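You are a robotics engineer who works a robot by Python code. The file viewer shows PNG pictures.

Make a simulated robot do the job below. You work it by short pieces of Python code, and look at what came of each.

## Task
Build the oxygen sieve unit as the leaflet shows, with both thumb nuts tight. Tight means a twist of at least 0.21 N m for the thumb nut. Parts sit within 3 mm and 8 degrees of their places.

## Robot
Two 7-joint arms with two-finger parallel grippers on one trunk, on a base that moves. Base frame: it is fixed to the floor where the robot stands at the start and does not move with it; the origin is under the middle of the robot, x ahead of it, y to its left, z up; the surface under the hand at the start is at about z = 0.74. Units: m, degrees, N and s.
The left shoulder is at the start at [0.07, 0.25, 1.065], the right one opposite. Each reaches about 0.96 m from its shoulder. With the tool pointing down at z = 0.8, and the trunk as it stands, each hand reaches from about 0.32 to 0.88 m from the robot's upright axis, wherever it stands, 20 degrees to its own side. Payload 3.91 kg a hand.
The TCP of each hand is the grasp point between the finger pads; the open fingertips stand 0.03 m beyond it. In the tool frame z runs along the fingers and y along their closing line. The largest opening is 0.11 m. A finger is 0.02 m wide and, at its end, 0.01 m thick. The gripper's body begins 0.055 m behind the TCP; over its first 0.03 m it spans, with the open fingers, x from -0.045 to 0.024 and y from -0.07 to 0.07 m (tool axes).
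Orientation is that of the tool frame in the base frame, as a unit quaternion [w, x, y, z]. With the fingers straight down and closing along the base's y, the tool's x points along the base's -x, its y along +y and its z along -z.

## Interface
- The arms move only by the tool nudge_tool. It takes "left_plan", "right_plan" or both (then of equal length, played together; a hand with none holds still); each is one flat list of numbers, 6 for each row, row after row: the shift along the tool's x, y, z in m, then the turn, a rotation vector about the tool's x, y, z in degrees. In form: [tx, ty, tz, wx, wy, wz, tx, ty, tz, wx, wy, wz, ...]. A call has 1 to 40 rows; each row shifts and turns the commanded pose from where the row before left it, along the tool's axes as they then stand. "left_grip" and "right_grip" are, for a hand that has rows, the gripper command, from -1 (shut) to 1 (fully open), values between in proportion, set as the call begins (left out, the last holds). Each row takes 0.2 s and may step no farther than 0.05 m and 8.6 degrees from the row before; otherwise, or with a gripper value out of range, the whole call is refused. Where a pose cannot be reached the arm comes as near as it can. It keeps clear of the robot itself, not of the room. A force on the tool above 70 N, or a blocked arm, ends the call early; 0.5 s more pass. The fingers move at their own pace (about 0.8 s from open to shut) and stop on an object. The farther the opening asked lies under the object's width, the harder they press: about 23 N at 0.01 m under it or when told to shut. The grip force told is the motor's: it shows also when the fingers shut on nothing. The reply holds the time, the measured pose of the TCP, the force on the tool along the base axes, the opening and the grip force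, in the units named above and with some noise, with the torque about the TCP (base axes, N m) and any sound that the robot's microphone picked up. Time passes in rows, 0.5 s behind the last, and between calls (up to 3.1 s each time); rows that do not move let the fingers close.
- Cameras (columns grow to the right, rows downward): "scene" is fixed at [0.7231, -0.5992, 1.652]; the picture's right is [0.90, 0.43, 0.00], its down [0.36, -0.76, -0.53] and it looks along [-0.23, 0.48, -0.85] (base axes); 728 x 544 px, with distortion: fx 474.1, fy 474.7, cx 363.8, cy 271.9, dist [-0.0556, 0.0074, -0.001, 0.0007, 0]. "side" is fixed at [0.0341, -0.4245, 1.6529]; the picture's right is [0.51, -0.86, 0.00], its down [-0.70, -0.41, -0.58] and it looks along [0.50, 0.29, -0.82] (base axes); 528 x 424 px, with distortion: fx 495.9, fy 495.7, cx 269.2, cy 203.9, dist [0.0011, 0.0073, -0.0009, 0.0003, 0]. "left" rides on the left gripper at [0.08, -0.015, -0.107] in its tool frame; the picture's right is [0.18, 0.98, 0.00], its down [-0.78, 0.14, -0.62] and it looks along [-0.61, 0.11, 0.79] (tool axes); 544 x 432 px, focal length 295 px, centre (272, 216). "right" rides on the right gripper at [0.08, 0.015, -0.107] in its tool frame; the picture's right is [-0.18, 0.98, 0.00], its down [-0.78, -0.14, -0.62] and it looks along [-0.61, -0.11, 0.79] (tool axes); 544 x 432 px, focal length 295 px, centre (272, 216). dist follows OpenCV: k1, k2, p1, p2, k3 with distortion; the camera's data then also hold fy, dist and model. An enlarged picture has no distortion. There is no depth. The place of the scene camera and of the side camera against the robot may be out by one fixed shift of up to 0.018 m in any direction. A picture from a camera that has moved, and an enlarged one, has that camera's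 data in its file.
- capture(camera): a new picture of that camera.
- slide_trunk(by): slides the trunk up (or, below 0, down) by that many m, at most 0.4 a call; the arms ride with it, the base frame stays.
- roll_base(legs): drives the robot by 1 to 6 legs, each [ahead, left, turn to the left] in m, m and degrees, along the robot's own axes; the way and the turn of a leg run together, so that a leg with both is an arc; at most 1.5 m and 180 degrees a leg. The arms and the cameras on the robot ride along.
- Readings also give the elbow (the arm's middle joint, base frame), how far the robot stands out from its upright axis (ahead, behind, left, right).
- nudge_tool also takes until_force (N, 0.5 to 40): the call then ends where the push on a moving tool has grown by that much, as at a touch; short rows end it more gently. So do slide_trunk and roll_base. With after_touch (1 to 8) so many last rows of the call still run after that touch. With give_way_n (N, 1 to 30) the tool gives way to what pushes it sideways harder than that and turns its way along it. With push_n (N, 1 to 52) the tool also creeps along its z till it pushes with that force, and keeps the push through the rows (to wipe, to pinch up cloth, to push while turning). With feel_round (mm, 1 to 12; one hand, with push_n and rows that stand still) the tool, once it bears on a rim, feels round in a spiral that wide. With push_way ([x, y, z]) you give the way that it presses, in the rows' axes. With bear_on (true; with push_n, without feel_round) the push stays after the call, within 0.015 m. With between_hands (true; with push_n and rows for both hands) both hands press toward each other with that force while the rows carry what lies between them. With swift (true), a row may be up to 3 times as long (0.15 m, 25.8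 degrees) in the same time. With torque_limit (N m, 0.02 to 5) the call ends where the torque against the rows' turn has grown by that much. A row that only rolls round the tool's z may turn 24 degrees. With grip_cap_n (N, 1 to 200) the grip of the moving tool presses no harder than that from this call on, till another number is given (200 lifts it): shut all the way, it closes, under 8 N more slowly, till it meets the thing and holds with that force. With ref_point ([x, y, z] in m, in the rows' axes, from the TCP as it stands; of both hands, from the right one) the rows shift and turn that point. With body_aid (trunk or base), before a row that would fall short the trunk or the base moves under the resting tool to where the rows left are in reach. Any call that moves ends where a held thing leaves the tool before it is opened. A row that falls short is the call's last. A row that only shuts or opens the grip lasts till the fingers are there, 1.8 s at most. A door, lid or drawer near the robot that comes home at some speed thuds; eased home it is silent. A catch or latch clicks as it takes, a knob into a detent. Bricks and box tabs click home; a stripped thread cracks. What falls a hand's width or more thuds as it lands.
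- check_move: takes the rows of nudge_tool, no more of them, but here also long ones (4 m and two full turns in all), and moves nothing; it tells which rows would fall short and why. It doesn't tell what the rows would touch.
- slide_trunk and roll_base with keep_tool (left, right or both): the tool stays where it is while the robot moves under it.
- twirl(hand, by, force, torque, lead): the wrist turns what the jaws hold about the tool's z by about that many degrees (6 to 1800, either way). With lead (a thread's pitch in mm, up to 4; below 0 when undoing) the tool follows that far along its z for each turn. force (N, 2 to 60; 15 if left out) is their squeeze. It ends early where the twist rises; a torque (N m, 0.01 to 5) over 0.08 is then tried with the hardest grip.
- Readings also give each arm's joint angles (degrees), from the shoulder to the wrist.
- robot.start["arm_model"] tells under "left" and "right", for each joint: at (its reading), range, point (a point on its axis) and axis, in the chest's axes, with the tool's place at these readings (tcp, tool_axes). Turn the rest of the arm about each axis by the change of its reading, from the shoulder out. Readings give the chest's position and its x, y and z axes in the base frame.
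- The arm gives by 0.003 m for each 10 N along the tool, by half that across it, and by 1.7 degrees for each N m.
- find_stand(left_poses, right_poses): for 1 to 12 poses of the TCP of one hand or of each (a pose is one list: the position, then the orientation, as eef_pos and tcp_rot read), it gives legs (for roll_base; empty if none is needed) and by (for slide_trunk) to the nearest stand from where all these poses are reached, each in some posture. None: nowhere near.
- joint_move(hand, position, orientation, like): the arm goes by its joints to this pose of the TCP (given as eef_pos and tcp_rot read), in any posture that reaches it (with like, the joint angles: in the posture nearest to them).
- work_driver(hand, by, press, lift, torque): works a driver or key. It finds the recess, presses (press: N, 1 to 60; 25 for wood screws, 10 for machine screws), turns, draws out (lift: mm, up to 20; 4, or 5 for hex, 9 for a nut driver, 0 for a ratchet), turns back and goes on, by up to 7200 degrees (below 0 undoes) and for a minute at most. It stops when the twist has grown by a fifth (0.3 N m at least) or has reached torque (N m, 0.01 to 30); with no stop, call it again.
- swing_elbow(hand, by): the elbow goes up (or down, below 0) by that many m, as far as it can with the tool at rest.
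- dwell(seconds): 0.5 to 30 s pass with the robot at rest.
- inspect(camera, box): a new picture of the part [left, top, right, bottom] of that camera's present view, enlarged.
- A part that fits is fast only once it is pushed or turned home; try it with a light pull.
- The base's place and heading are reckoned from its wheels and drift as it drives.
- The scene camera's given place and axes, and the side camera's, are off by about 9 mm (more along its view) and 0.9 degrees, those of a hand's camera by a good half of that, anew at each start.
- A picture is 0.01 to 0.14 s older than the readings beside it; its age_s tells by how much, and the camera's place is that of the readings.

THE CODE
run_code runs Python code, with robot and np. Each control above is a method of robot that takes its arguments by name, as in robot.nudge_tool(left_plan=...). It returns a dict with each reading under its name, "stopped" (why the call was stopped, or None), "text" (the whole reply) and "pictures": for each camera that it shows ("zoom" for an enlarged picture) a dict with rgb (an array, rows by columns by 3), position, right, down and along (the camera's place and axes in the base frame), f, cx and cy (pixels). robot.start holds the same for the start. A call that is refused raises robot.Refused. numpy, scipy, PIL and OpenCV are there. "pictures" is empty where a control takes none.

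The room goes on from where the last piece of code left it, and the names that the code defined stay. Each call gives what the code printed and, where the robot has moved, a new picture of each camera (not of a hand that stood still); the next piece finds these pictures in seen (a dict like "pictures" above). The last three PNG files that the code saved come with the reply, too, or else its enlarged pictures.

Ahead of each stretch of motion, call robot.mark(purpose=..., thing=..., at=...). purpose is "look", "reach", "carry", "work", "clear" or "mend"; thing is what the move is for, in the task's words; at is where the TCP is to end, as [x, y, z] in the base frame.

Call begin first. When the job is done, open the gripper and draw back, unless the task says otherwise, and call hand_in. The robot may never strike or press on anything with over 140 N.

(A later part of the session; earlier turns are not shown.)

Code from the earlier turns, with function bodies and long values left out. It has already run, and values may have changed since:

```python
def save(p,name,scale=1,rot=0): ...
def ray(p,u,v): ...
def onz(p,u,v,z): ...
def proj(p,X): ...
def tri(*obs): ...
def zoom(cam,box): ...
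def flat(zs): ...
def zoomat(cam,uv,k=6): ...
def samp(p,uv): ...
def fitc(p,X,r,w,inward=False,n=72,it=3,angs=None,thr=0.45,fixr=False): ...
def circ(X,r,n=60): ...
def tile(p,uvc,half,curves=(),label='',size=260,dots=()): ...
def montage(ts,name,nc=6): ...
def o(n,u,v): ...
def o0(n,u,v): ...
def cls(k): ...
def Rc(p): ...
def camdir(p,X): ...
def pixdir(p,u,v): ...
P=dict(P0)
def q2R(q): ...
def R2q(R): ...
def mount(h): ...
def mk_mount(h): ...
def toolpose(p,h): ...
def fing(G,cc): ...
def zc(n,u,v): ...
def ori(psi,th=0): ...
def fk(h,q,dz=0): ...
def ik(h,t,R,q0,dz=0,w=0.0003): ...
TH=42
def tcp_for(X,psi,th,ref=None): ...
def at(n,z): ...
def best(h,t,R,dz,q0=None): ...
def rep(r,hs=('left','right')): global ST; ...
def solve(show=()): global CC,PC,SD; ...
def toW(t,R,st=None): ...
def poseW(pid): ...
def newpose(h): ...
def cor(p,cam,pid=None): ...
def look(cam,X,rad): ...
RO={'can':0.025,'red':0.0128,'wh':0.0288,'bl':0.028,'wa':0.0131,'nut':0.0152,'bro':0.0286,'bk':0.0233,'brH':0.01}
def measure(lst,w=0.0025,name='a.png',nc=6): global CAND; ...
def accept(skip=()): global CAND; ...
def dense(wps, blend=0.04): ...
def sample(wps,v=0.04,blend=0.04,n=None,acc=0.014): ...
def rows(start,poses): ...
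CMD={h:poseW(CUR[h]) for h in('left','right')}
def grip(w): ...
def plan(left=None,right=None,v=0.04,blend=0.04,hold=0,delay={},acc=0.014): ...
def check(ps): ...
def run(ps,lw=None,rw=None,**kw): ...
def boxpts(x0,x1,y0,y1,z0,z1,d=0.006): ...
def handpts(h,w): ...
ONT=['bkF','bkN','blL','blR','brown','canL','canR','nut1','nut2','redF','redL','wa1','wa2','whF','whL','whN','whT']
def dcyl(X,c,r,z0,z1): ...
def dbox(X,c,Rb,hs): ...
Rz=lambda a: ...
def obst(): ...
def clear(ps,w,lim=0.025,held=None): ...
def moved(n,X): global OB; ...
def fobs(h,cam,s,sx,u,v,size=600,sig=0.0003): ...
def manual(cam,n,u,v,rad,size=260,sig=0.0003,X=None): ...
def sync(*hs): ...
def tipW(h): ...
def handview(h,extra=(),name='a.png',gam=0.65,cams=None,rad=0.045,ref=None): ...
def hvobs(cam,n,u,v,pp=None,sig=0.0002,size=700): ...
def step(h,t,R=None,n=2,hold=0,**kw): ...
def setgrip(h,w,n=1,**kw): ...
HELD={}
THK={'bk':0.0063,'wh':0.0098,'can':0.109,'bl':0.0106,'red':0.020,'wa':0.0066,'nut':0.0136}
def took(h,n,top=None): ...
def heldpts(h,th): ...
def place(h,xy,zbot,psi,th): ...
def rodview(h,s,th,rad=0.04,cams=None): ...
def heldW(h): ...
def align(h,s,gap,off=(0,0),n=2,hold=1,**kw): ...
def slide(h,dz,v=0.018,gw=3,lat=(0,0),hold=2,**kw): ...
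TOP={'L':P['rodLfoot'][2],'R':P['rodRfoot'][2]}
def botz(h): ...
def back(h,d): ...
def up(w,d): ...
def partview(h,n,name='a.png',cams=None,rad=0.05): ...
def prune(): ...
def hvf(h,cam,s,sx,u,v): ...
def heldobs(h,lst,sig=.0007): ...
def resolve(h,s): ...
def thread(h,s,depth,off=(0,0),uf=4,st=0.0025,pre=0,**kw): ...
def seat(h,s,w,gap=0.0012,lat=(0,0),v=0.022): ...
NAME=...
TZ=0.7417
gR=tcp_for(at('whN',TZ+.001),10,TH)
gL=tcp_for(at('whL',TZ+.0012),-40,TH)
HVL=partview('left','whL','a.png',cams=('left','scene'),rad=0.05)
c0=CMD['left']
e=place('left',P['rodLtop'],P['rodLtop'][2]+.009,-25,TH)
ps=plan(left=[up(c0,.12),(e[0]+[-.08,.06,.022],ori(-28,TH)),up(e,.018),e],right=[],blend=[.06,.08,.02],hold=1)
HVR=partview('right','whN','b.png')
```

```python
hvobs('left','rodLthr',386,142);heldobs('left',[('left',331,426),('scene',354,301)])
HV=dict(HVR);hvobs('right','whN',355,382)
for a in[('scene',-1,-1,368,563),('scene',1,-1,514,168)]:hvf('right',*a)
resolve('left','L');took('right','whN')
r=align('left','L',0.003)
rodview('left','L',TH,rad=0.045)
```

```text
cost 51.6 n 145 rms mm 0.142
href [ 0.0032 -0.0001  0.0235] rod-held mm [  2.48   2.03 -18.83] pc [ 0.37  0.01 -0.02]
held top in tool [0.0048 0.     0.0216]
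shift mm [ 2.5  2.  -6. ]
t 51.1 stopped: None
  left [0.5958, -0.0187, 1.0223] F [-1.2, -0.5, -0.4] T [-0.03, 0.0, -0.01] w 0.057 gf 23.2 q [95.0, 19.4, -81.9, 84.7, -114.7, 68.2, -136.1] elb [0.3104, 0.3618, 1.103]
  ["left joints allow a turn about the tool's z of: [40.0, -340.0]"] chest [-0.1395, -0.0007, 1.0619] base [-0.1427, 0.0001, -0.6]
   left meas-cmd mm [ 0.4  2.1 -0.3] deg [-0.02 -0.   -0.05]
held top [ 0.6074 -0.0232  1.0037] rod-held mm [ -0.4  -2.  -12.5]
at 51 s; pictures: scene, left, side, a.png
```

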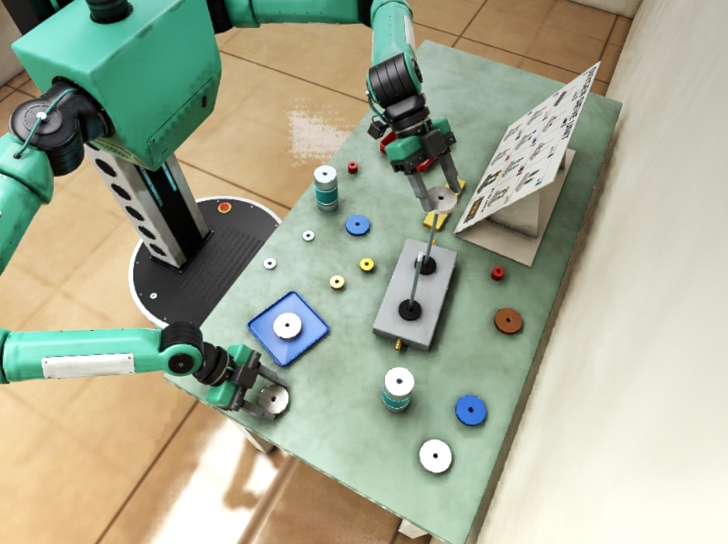

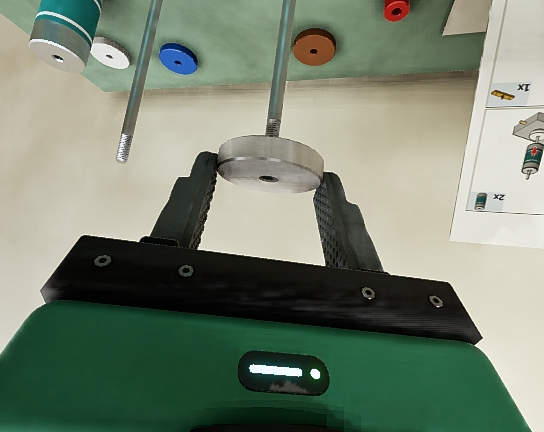

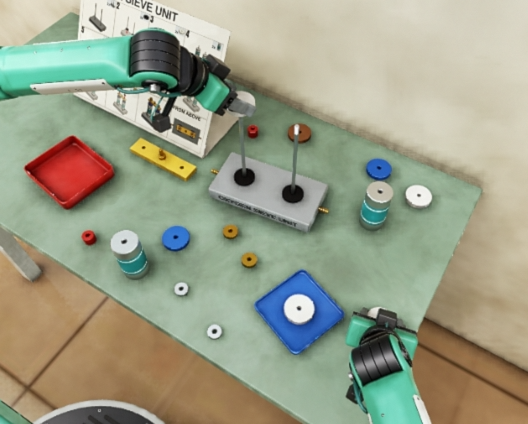

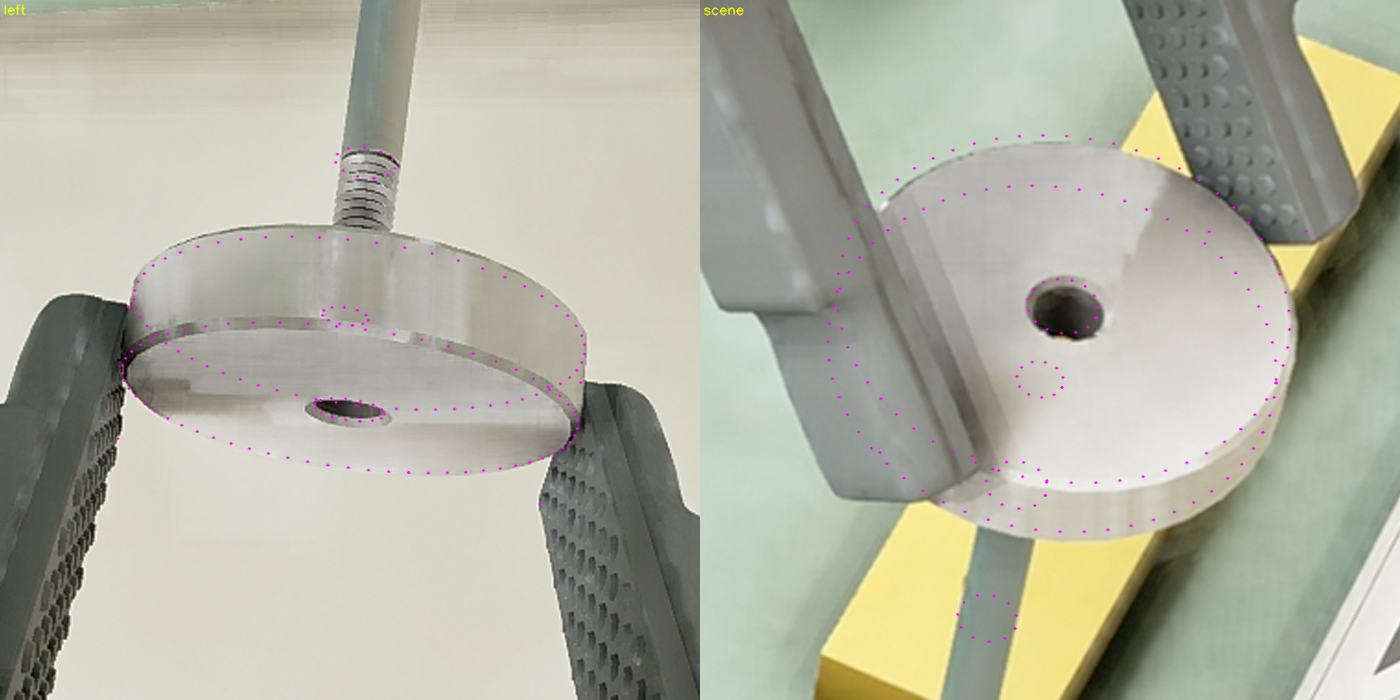

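```python
hvobs('left','rodLthr',371,159);heldobs('left',[('left',349,410),('scene',368,313)])
resolve('left','L')
r=thread('left','L',0.016,pre=1)
rodview('left','L',TH,rad=0.045)
```

```text
cost 53.7 n 148 rms mm 0.141
href [ 0.0029 -0.0001  0.0239] rod-held mm [ -1.35  -1.03 -12.56] pc [ 0.49 -0.7   0.1 ]
lat [-1.3535 -1.0284  0.    ] dz 0.018760885816146766
t 53.5 stopped: None
  left [0.5939, -0.0202, 1.0028] F [-0.4, -0.1, 0.2] T [0.01, 0.03, 0.02] w 0.057 gf 23.2 q [93.6, 19.6, -82.8, 85.6, -116.4, 67.1, -134.9] elb [0.3115, 0.3609, 1.0905]
  ["left joints allow a turn about the tool's z of: [40.0, -340.0]"] chest [-0.1396, -0.0008, 1.0619] base [-0.1427, 0.0001, -0.6]
   left meas-cmd mm [-0.2 -0.2 -0.4] deg [-0.01  0.03  0.14]
held top [ 0.6068 -0.0253  0.9846] rod-held mm [0.2 0.2 6.6]
at 54 s; pictures: scene, left, side, a.png
```

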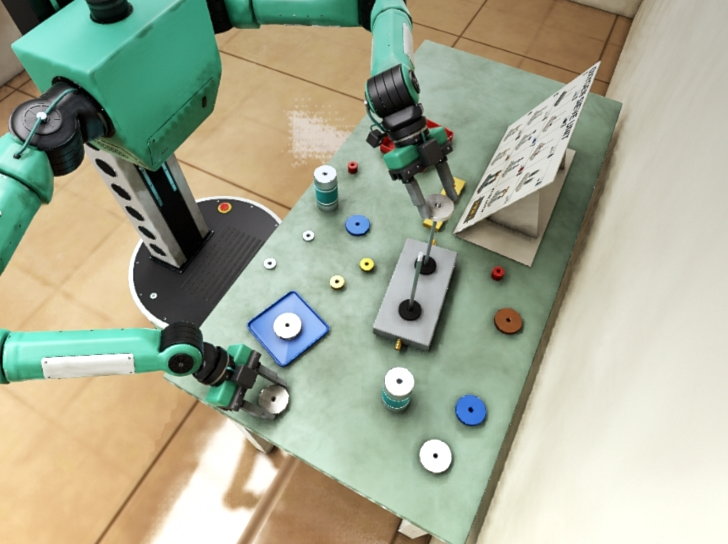

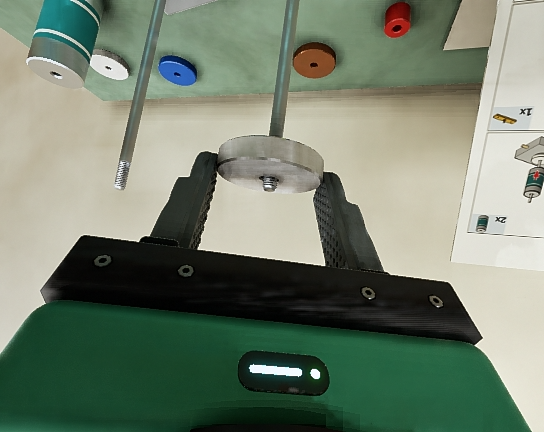

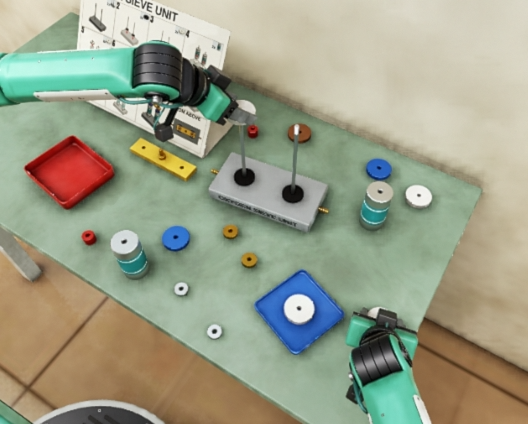

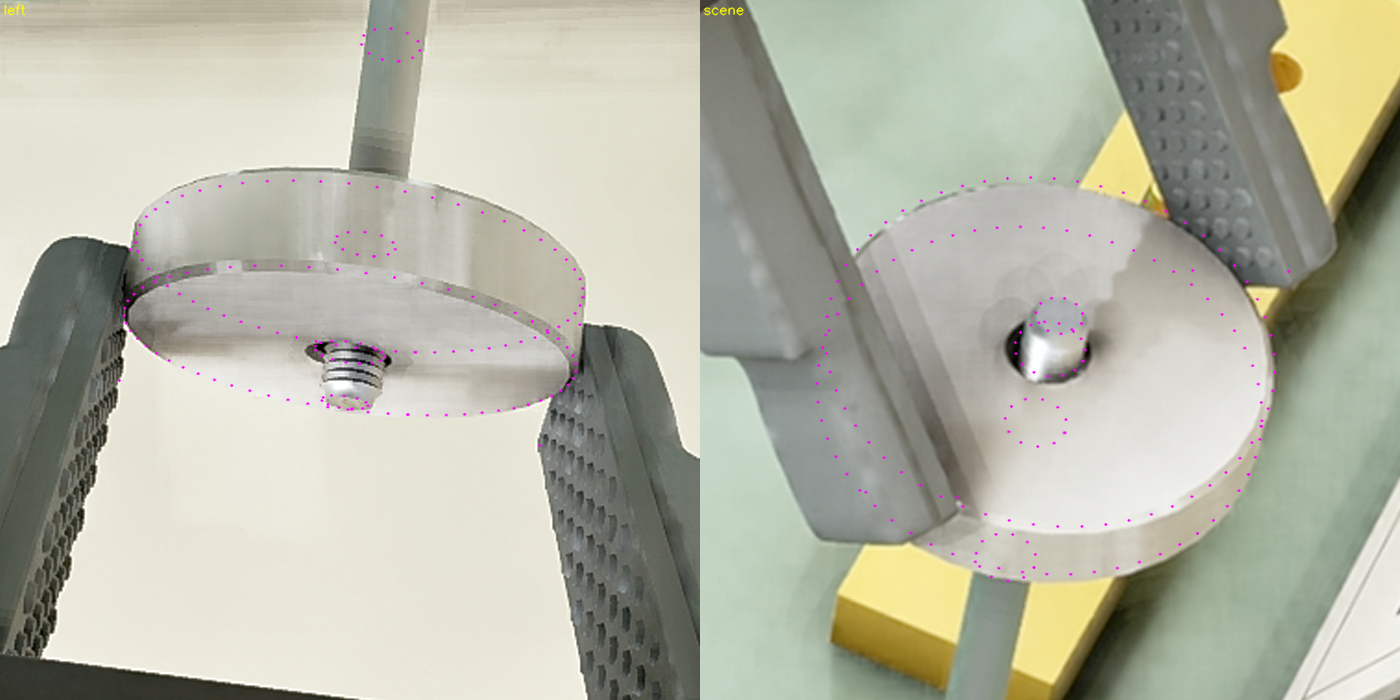

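```python
THK['wh']=0.0105
seat('left','L',0.078,gap=0.0012)
```

```text
clear left ['fing-rodL 24.5', 'fing-stackL 2.7', 'fing-base 10.6', 'body-rodL 16.8']
t 56.7 stopped: None
  left [0.5939, -0.0191, 0.8143] F [1.4, 0.8, 2.9] T [0.01, -0.03, 0.03] w 0.057 gf 23.2 q [79.5, 19.7, -90.7, 84.8, -132.1, 54.9, -127.6] elb [0.3077, 0.362, 0.9935]
  ["left joints allow a turn about the tool's z of: [80.0, -340.0]"] chest [-0.1397, -0.0007, 1.062] base [-0.1427, 0.0001, -0.6]
   left meas-cmd mm [-1.5 -0.1  0.2] deg [-0.01 -0.11  0.06]
gap 0.0018180853462316238 [-0.0015 -0.     -0.1956]
t 57.3 stopped: None
  left [0.5945, -0.02, 0.8126] F [-0.7, 0.2, -0.7] T [0.05, -0.01, 0.01] w 0.0776 gf 0.0 q [79.5, 19.7, -90.6, 84.6, -131.5, 54.8, -128.0] elb [0.3055, 0.3647, 0.9943]
  ["left joints allow a turn about the tool's z of: [80.0, -340.0]"] chest [-0.1396, -0.0008, 1.0619] base [-0.1427, 0.0001, -0.6]
   left meas-cmd mm [ 0.2 -0.4 -0.2] deg [-0.15  0.48  0.  ]
at 57 s; pictures: scene, left, side, a.png
```

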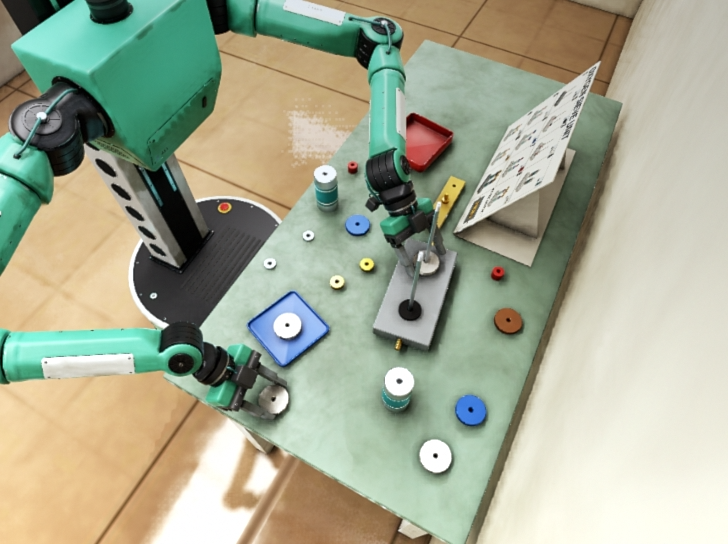

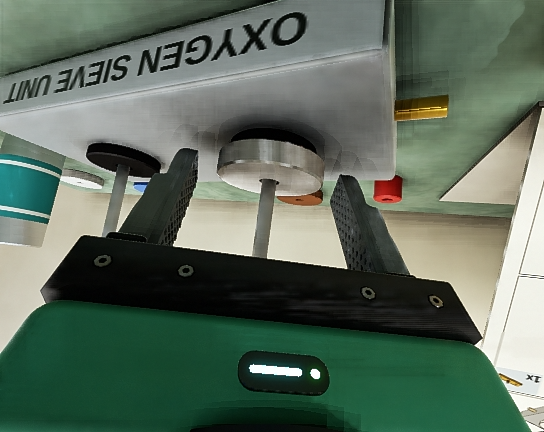

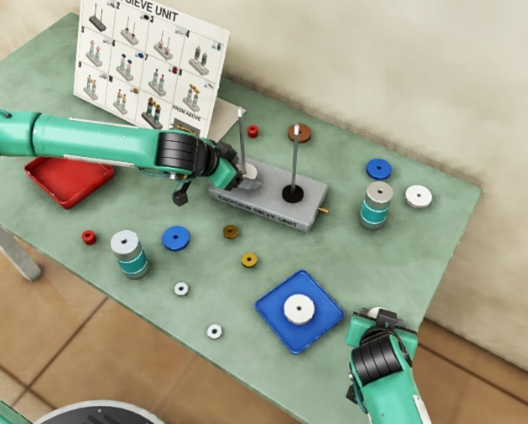

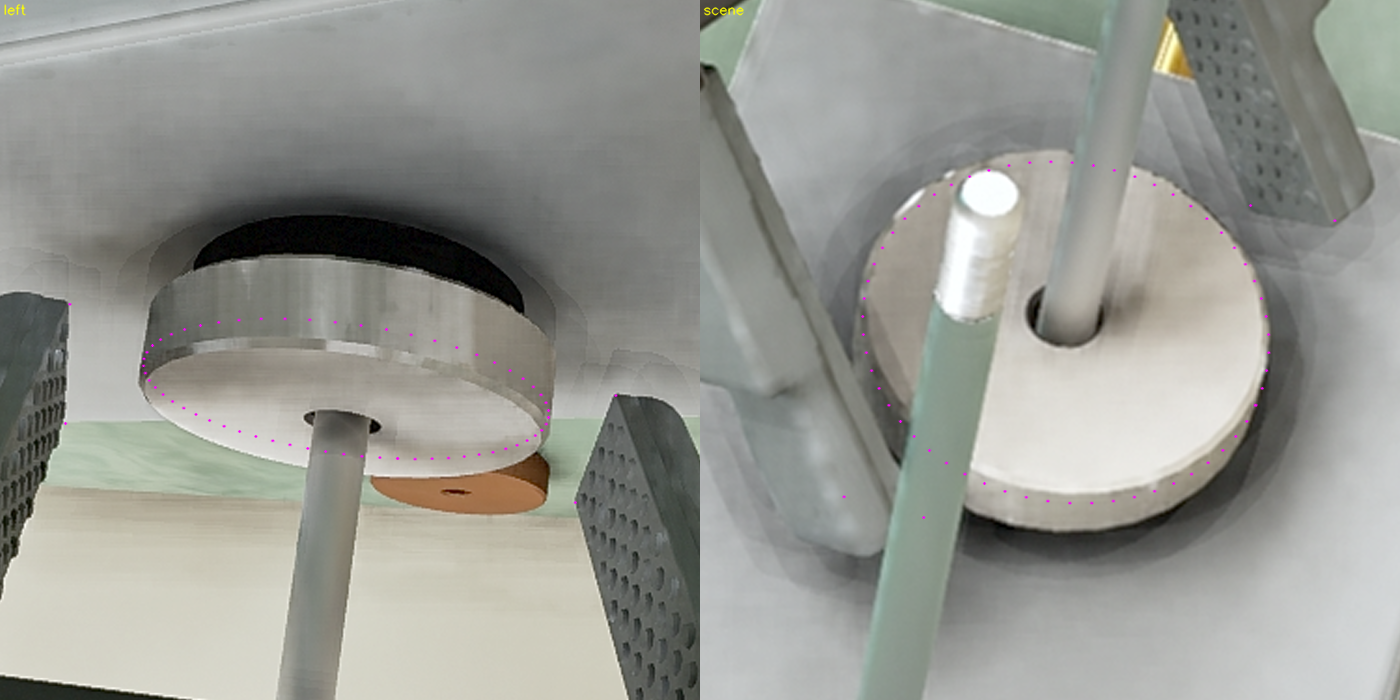

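```python
def stackz(s,r,z0,cams=('scene','side'),angs=None,w=0.003,name='a.png'):
    T=P['rod%stop'%s];ts=[];out=[]
    for cam in cams:
        X=np.array([T[0],T[1],z0]);p=look(cam,X,r*1.4)
        Xc,rr,e,_=fitc(p,X,r,w,angs=angs);o_=p['position'];d=Xc-o_
        k=np.dot(T[:2]-o_[:2],d[:2])/np.dot(d[:2],d[:2]);Y=o_+k*d
        print(s,cam,'z %.4f r %.4f e %.2f side-off %.2f'%(Y[2],rr*k,e*1e3,np.linalg.norm(Y[:2]-T[:2])*1e3));out.append(Y[2])
        uv=proj(p,X)[0];ts.append(tile(p,uv,np.abs(proj(p,circ(X,r*1.4))-uv).max(),[circ(Xc,rr)],s+cam,size=400))
    return out,ts
o1,t1=stackz('L',.0285,.7965,('scene','left'));o2,t2=stackz('R',.023,.785,('scene','side'))
ts=t1+t2
for n,r_,cam in[('whF',.0288,'side'),('blR',.028,'side'),('canL',.025,'scene'),('redF',.0122,'side'),('wa1',.013,'scene'),('nut2',.0152,'scene'),('redL',.0122,'scene'),('canR',.025,'side')]:
    X=P[n]*[1,1,0]+[0,0,.745];p=look(cam,X,r_*1.5);uv=proj(p,X)[0]
    ts.append(tile(p,uv,np.abs(proj(p,circ(X,r_*1.5))-uv).max(),[circ(at(n,.7403),r_+.0003),circ(P[n],r_)],n,size=400))
montage(ts,'a.png',4);print({n:round(P[n][2],4) for n in ONT},P['brH1'],P['rodLfoot'],P['rodLtop'])
```

```text
L scene z 0.7960 r 0.0286 e 0.27 side-off 0.26
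L left z 0.7972 r 0.0281 e 0.10 side-off 0.02
R scene z 0.7833 r 0.0239 e 0.10 side-off 0.19
R side z 0.7836 r 0.0240 e 0.08 side-off 0.15
{'blL': np.float64(0.7525), 'blR': np.float64(0.7525), 'brown': np.float64(0.7517), 'canL': np.float64(0.8507), 'canR': np.float64(0.8507), 'nut1': np.float64(0.7554), 'nut2': np.float64(0.7553), 'redF': np.float64(0.7619), 'redL': np.float64(0.7619), 'wa1': np.float64(0.7485), 'wa2': np.float64(0.7485), 'whF': np.float64(0.7517), 'whT': np.float64(0.7553)} [0.5814 0.2439 0.7544] [ 0.6071 -0.0252  0.7772] [ 0.6071 -0.0252  0.9911]
at 57 s; pictures: a.png
```

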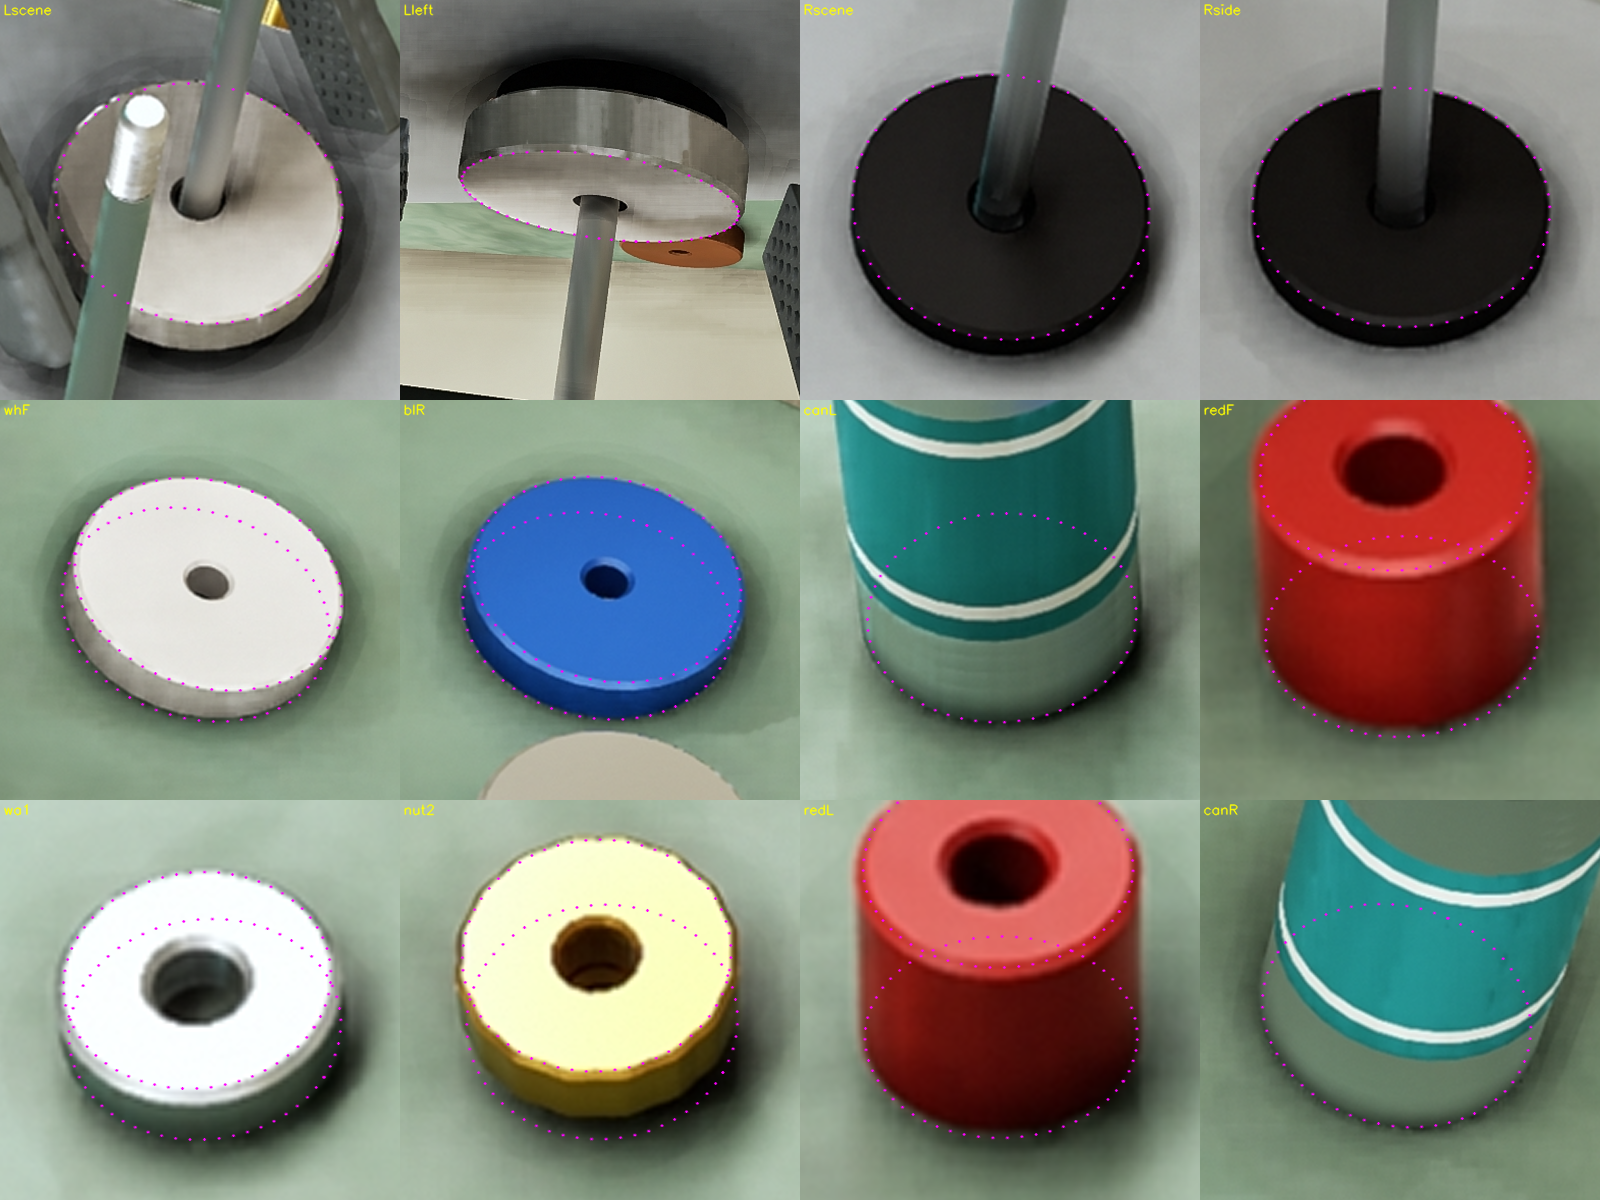

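```python
TZ=0.7407;THK.update({'bk':.0072,'wh':.011,'can':.110,'bl':.0118,'red':.0213,'wa':.0078,'nut':.0147});STK=dict(THK);STK['wh']=.012
TOP={'L':0.7963,'R':0.7843}
def seat(h,s,w,gap=0.0012,lat=(0,0),v=0.022):
    r=slide(h,botz(h)-TOP[s]-gap,lat=lat,v=v)
    g=botz(h)-TOP[s];print('gap',g,heldW(h)-P['rod%stop'%s])
    if abs(g)<0.0035 and not r['stopped']:
        robot.mark(purpose='clear',thing=NAME[cls(HELD[h])],at=CMD[h][0].tolist())
        setgrip(h,w);TOP[s]+=STK[cls(HELD[h])]
    X=at('rod%stop'%s,TOP[s]);handview(h,[circ(X,RO[cls(HELD[h])])],rad=0.05,ref=CMD[h][1].T@(X-CMD[h][0]))
CANREF=np.array([0,0,0.020])
gL=tcp_for(at('canL',0.816),-55,TH,CANREF)
newpose('right');c0=CMD['right'];e=place('right',P['rodRtop'],P['rodRtop'][2]+.008,10,TH)
hL=(gL[0]-gL[1][:,2]*0.045+[0,0,0.02],gL[1])
ps=plan(left=[back('left',.09),(hL[0]+[.06,.035,.04],ori(-48,TH)),hL],right=[up(c0,.12),(e[0]+[-.06,-.08,.022],e[1]),up(e,.018),e],blend={'left':.05,'right':[.06,.08,.02]},hold=3)
clear({'left':ps['left']},.078);clear({'right':ps['right']},.057,held=heldpts('right',TH));check(ps)
def armgap(ps):
    n=len(next(iter(ps.values())));m=9
    for i in range(n):
        A=[ps[h][i] if h in ps else CMD[h] for h in('left','right')]
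        X=[a[0]+np.vstack(handpts(h,.08))[::15]@a[1].T for h,a in zip(('left','right'),A)]
        m=min(m,np.linalg.norm(X[0][:,None]-X[1][None],axis=2).min())
    print('hands apart',round(m,3))
armgap(ps)
```

```text
clear left ['fing-canL 16.9', 'fing-stackL 8.9', 'fing-base 10.6', 'body-rodL 16.8']
clear right ['fing-table 1.0', 'fing-bluetray 17.4', 'held-table -0.3']
rows [20, 20] every row is in reach
hands apart 0.301
at 57 s; pictures: scene, side
```

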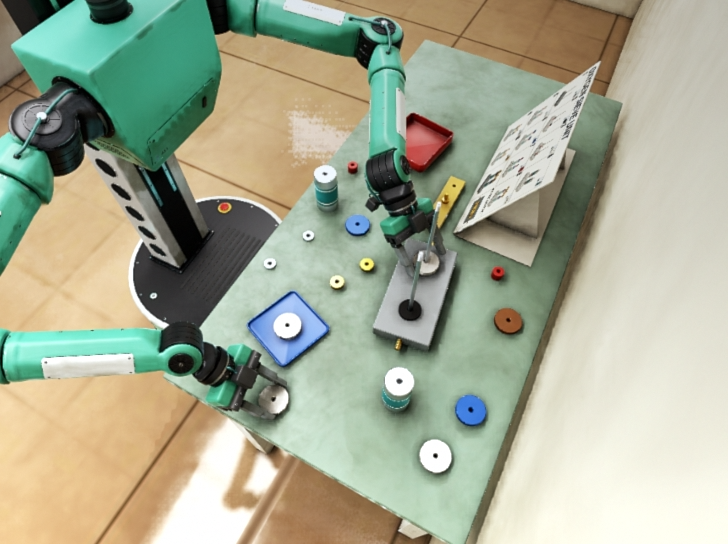

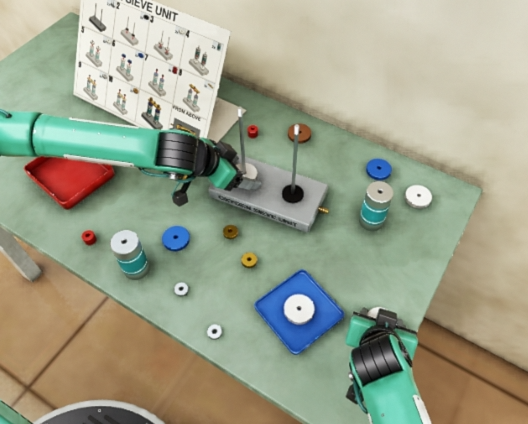

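```python
robot.mark(purpose='carry',thing='second white disc',at=place('right',P['rodRtop'],TOP['R'],10,TH)[0].tolist())
r=run(ps)
rodview('right','R',TH,rad=0.045)
```

```text
t 62.2 stopped: None
  left [0.2915, 0.0936, 0.8836] F [1.2, -0.1, 1.2] T [0.0, -0.01, 0.01] w 0.0776 gf 0.1 q [81.4, 55.2, -89.5, 141.2, -123.3, 54.7, -140.5] elb [0.1725, 0.568, 1.0289]
  right [0.6072, -0.1422, 1.029] F [0.1, 0.5, 0.0] T [-0.02, 0.02, -0.04] w 0.0564 gf 22.9 q [90.6, 33.2, -75.2, 90.8, -119.9, 75.8, -133.0] elb [0.272, -0.4526, 1.0776]
  ["left joints allow a turn about the tool's z of: [80.0, -360.0]", "right joints allow a turn about the tool's z of: [340.0, -40.0]"] chest [-0.138, 0.0014, 1.0665] base [-0.1427, 0.0001, -0.6]
   left meas-cmd mm [-0.8 -1.8  0.2] deg [-0.22  0.31 -0.02]
   right meas-cmd mm [ 1.1 -0.6  0.3] deg [0.01 0.05 0.09]
held top [ 0.6198 -0.1413  1.0104] rod-held mm [ -1.1   0.6 -19.2]
at 62 s; pictures: scene, right, left, side, a.png
```

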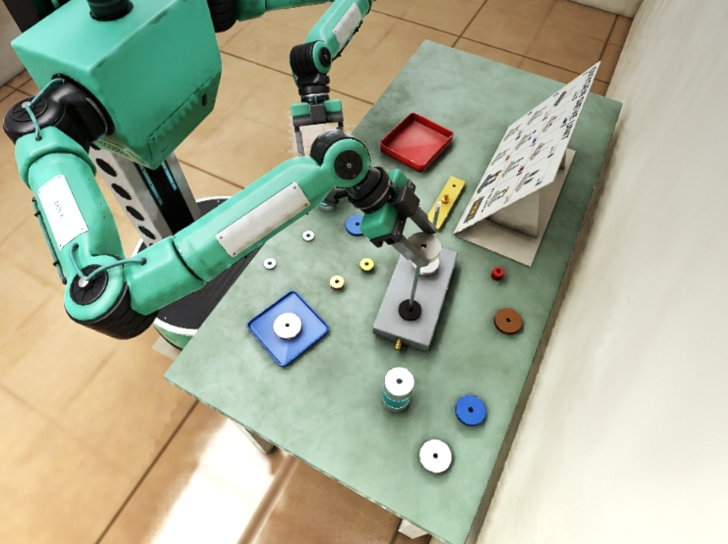

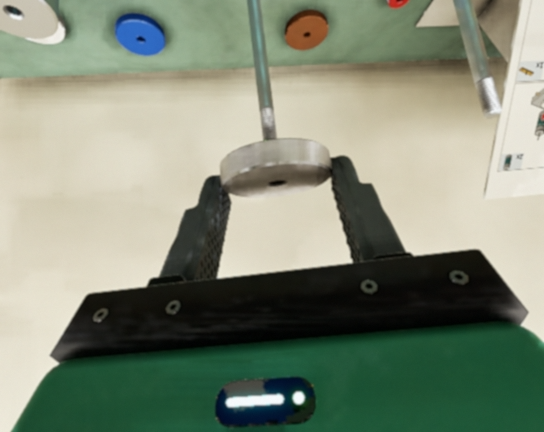

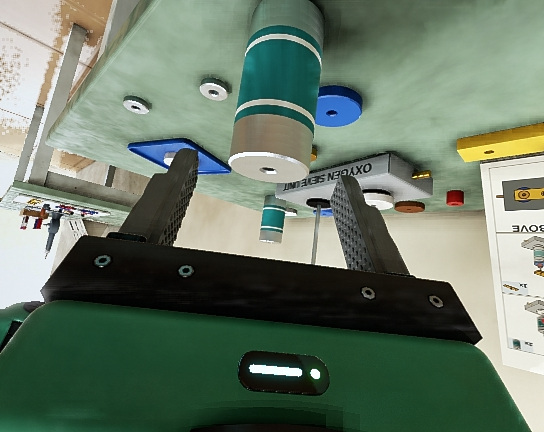

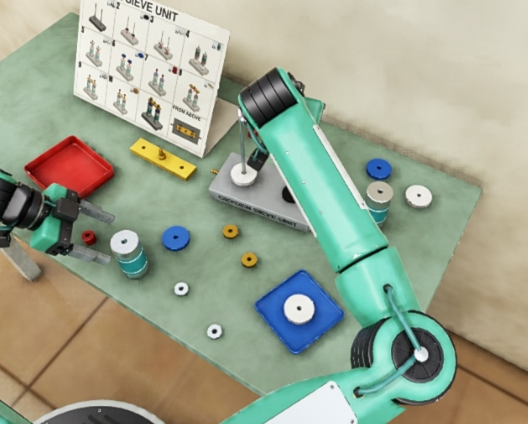

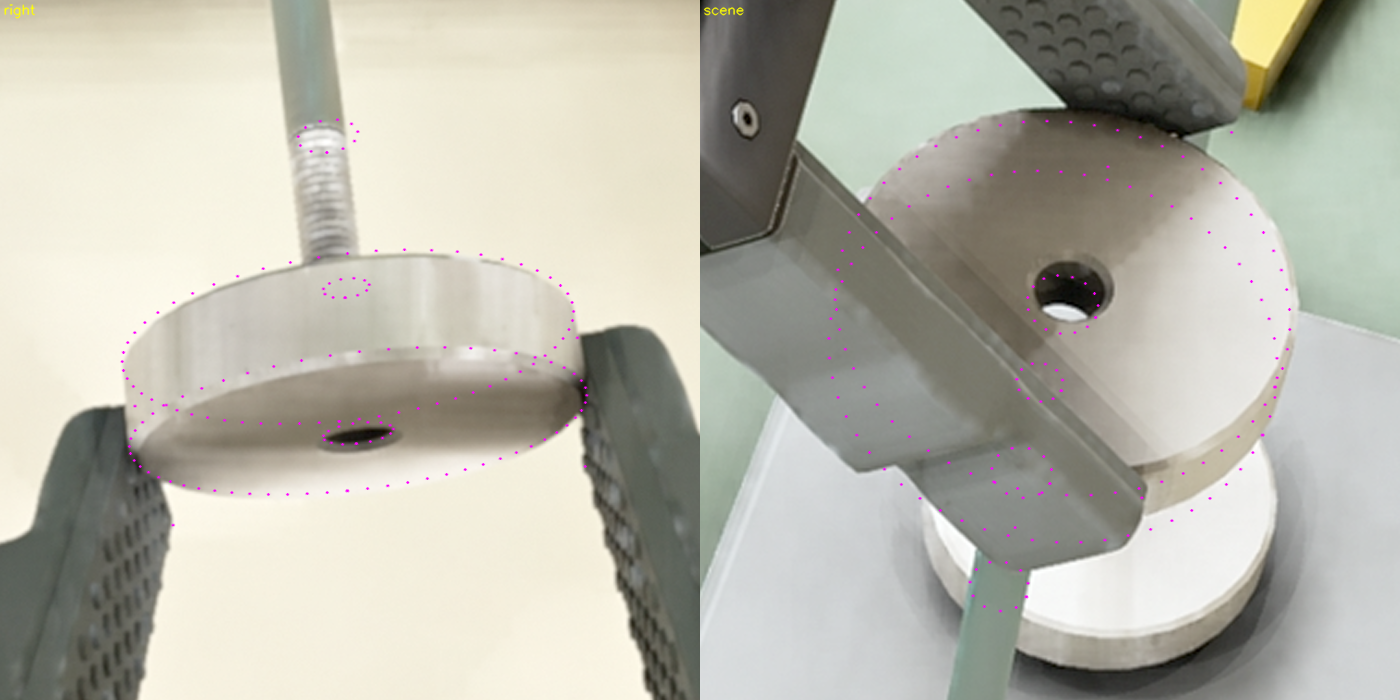

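```python
hvobs('right','rodRthr',317,132);heldobs('right',[('right',361,436),('scene',372,291)])
resolve('right','R')
r=align('right','R',0.003,hold=2)
rodview('right','R',TH,rad=0.045)
```

```text
cost 57.4 n 151 rms mm 0.139
href [0.0044 0.0002 0.0216] rod-held mm [ -1.61  -0.96 -20.38] pc [0.3  1.09 0.68]
shift mm [-1.6 -1.  -6.4]
t 63.1 stopped: None
  right [0.6076, -0.1449, 1.0231] F [0.4, 0.4, -0.2] T [-0.01, 0.0, -0.02] w 0.0564 gf 23.2 q [90.1, 33.7, -75.3, 91.4, -120.3, 75.4, -132.7] elb [0.268, -0.4588, 1.0733]
  ["right joints allow a turn about the tool's z of: [340.0, -40.0]"] chest [-0.138, 0.0015, 1.0665] base [-0.1427, 0.0001, -0.6]
   right meas-cmd mm [-0.8 -1.8 -0.8] deg [-0.05 -0.02  0.03]
held top [ 0.618  -0.1425  1.0042] rod-held mm [  0.8   1.8 -13.2]
at 63 s; pictures: scene, right, side, a.png
```

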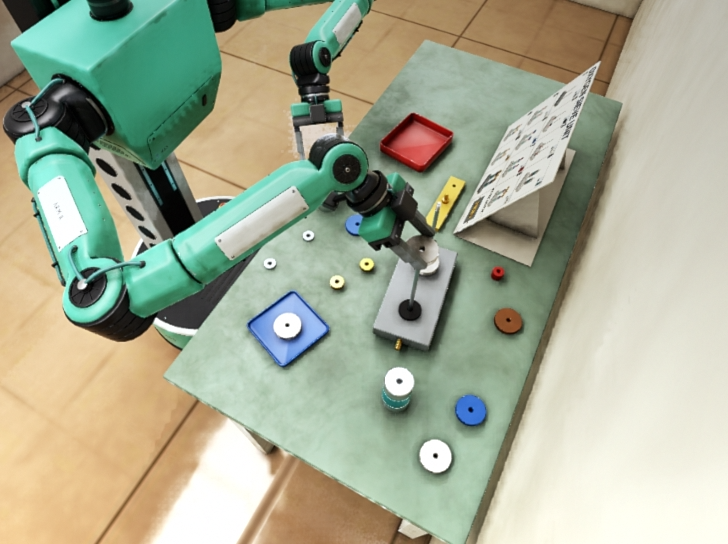

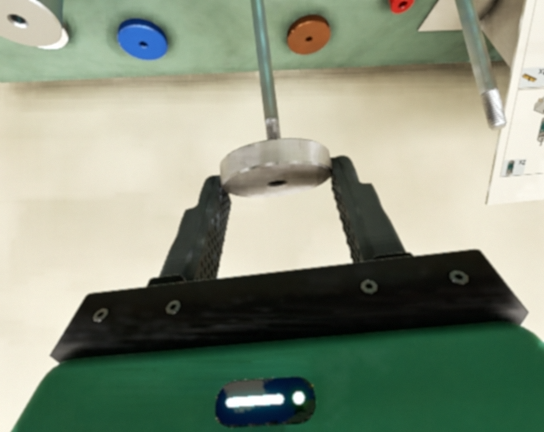

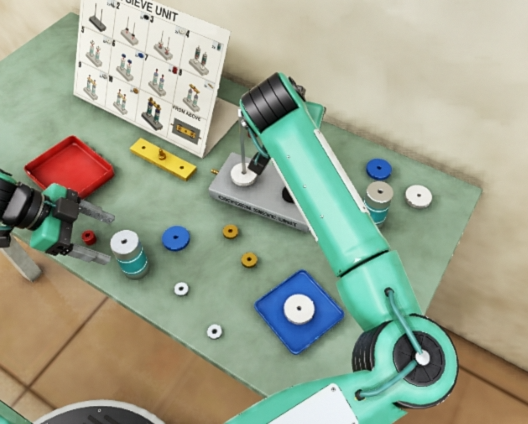

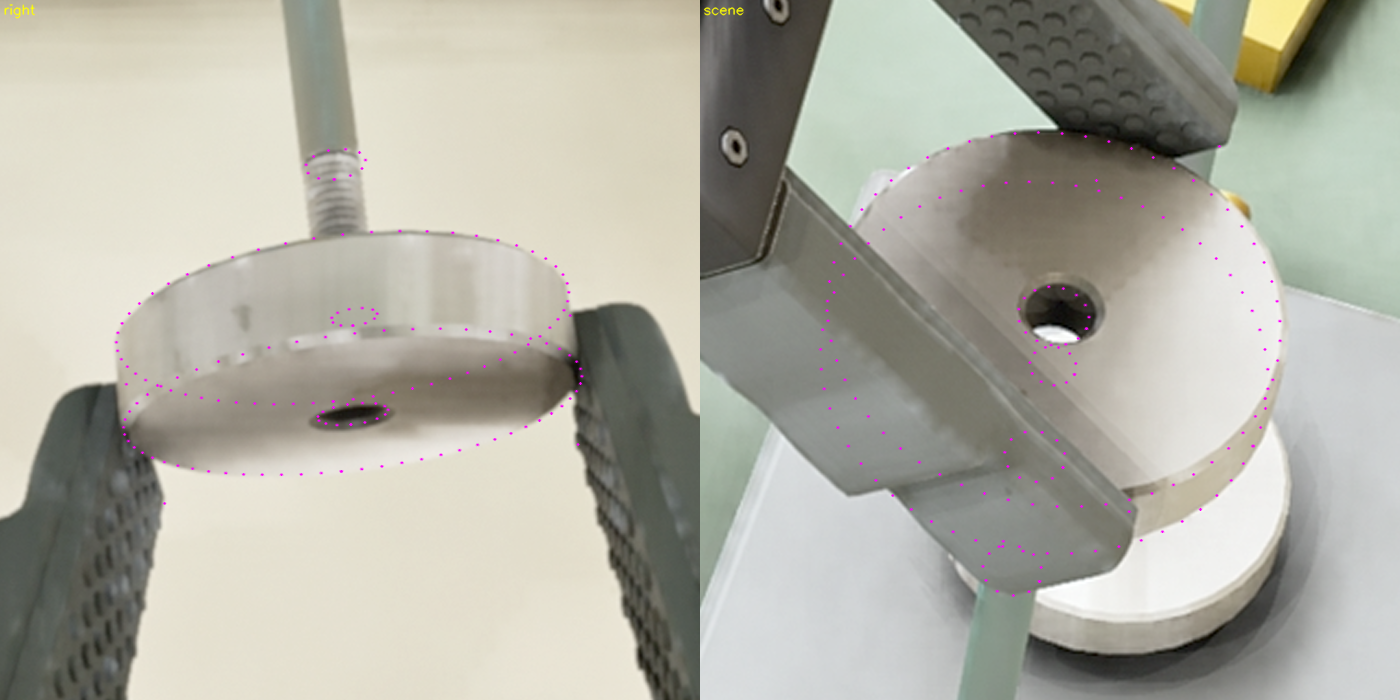

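```python
hvobs('right','rodRthr',333,159);heldobs('right',[('right',352,414),('scene',361,311)])
resolve('right','R')
r=thread('right','R',0.016,pre=1)
rodview('right','R',TH,rad=0.045)
```

```text
cost 58.4 n 154 rms mm 0.140
href [0.0043 0.0003 0.0217] rod-held mm [  0.06   1.34 -13.95] pc [0.49 0.32 0.63]
lat [0.0571 1.3393 0.    ] dz 0.018945310582746955
t 64.7 stopped: stopped in row 5 (right hand): the force on the tool changed by as much as was asked; the commanded pose now lies on the row's line, as far along as the tool got
  right [0.6071, -0.1424, 1.019] F [0.0, 0.9, 0.3] T [0.01, -0.01, -0.02] w 0.0564 gf 23.2 q [89.8, 33.7, -75.6, 91.7, -120.6, 75.2, -132.3] elb [0.2682, -0.4603, 1.0706]
  ["right joints allow a turn about the tool's z of: [340.0, -40.0]", "stopped in row 5 (right hand): the force on the tool changed by as much as was asked; the commanded pose now lies on the row's line, as far along as the tool got"] chest [-0.1381, 0.0015, 1.0665] base [-0.1427, 0.0001, -0.6]
   right meas-cmd mm [-0.9  0.2 15.4] deg [ 0.06 -0.01 -0.05]
held top [ 0.6178 -0.1406  1.0013] rod-held mm [  0.9  -0.2 -10.4]
at 65 s; pictures: scene, right, side, a.png
```

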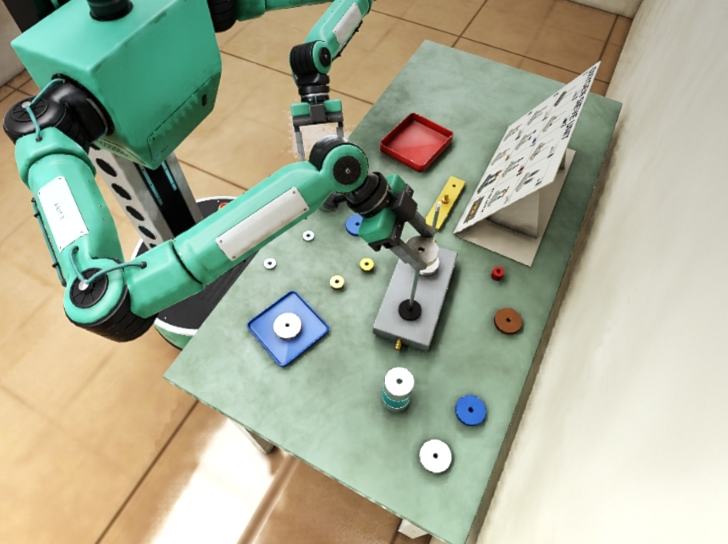

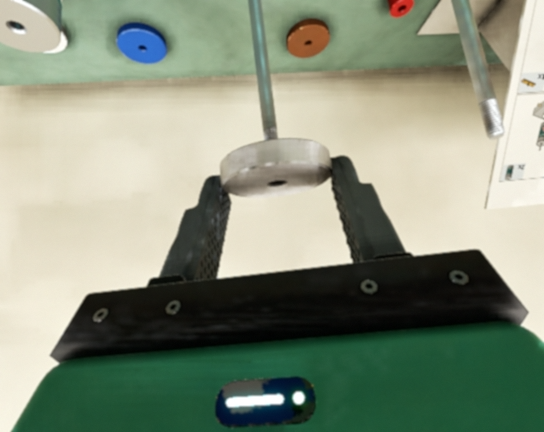

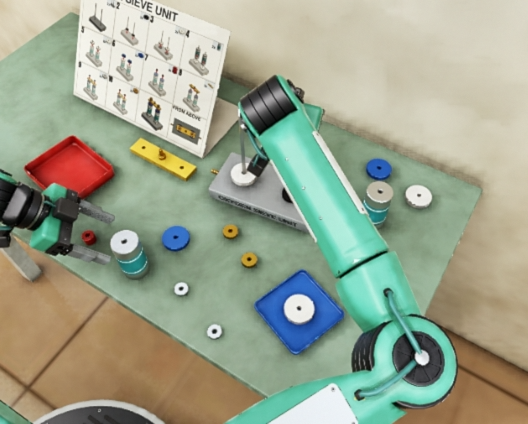

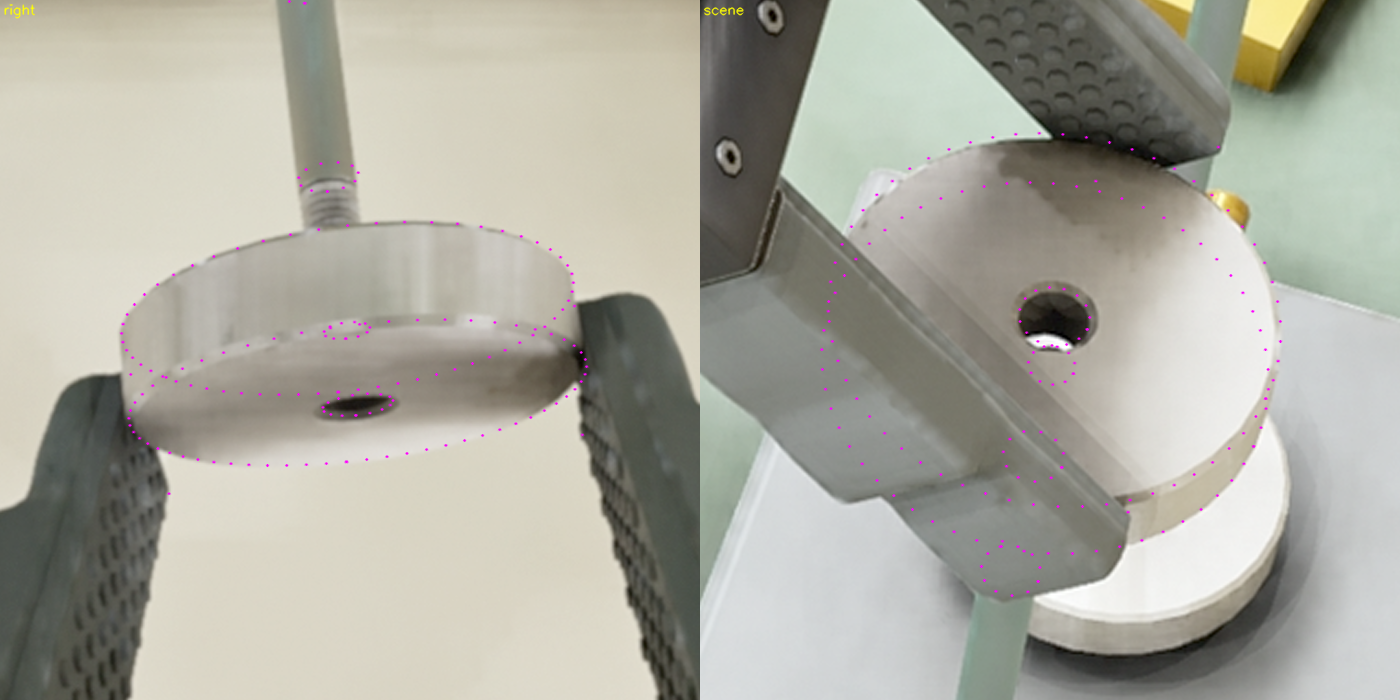

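```python
hvobs('right','rodRthr',329,187);heldobs('right',[('right',359,405),('scene',355,319)])
resolve('right','R')
r=thread('right','R',0.016,pre=1)
rodview('right','R',TH,rad=0.045)
```

```text
cost 60.5 n 157 rms mm 0.139
href [0.0041 0.0004 0.0218] rod-held mm [ 0.82 -0.33 -9.43] pc [-0.03  0.09 -0.85]
lat [ 0.823  -0.3335  0.    ] dz 0.014431703412656871
t 66.6 stopped: None
  right [0.6073, -0.143, 1.0041] F [-0.7, -0.1, -0.9] T [0.03, 0.03, -0.01] w 0.0564 gf 22.9 q [88.7, 33.8, -76.1, 92.0, -121.7, 74.2, -131.8] elb [0.2665, -0.459, 1.0658]
  ["right joints allow a turn about the tool's z of: [340.0, -40.0]"] chest [-0.1381, 0.0015, 1.0665] base [-0.1427, 0.0001, -0.6]
   right meas-cmd mm [ 0.7 -0.4 -0.1] deg [-0.03  0.03  0.03]
held top [ 0.6194 -0.1412  0.9859] rod-held mm [-0.7  0.4  5.1]
at 67 s; pictures: scene, right, side, a.png
```

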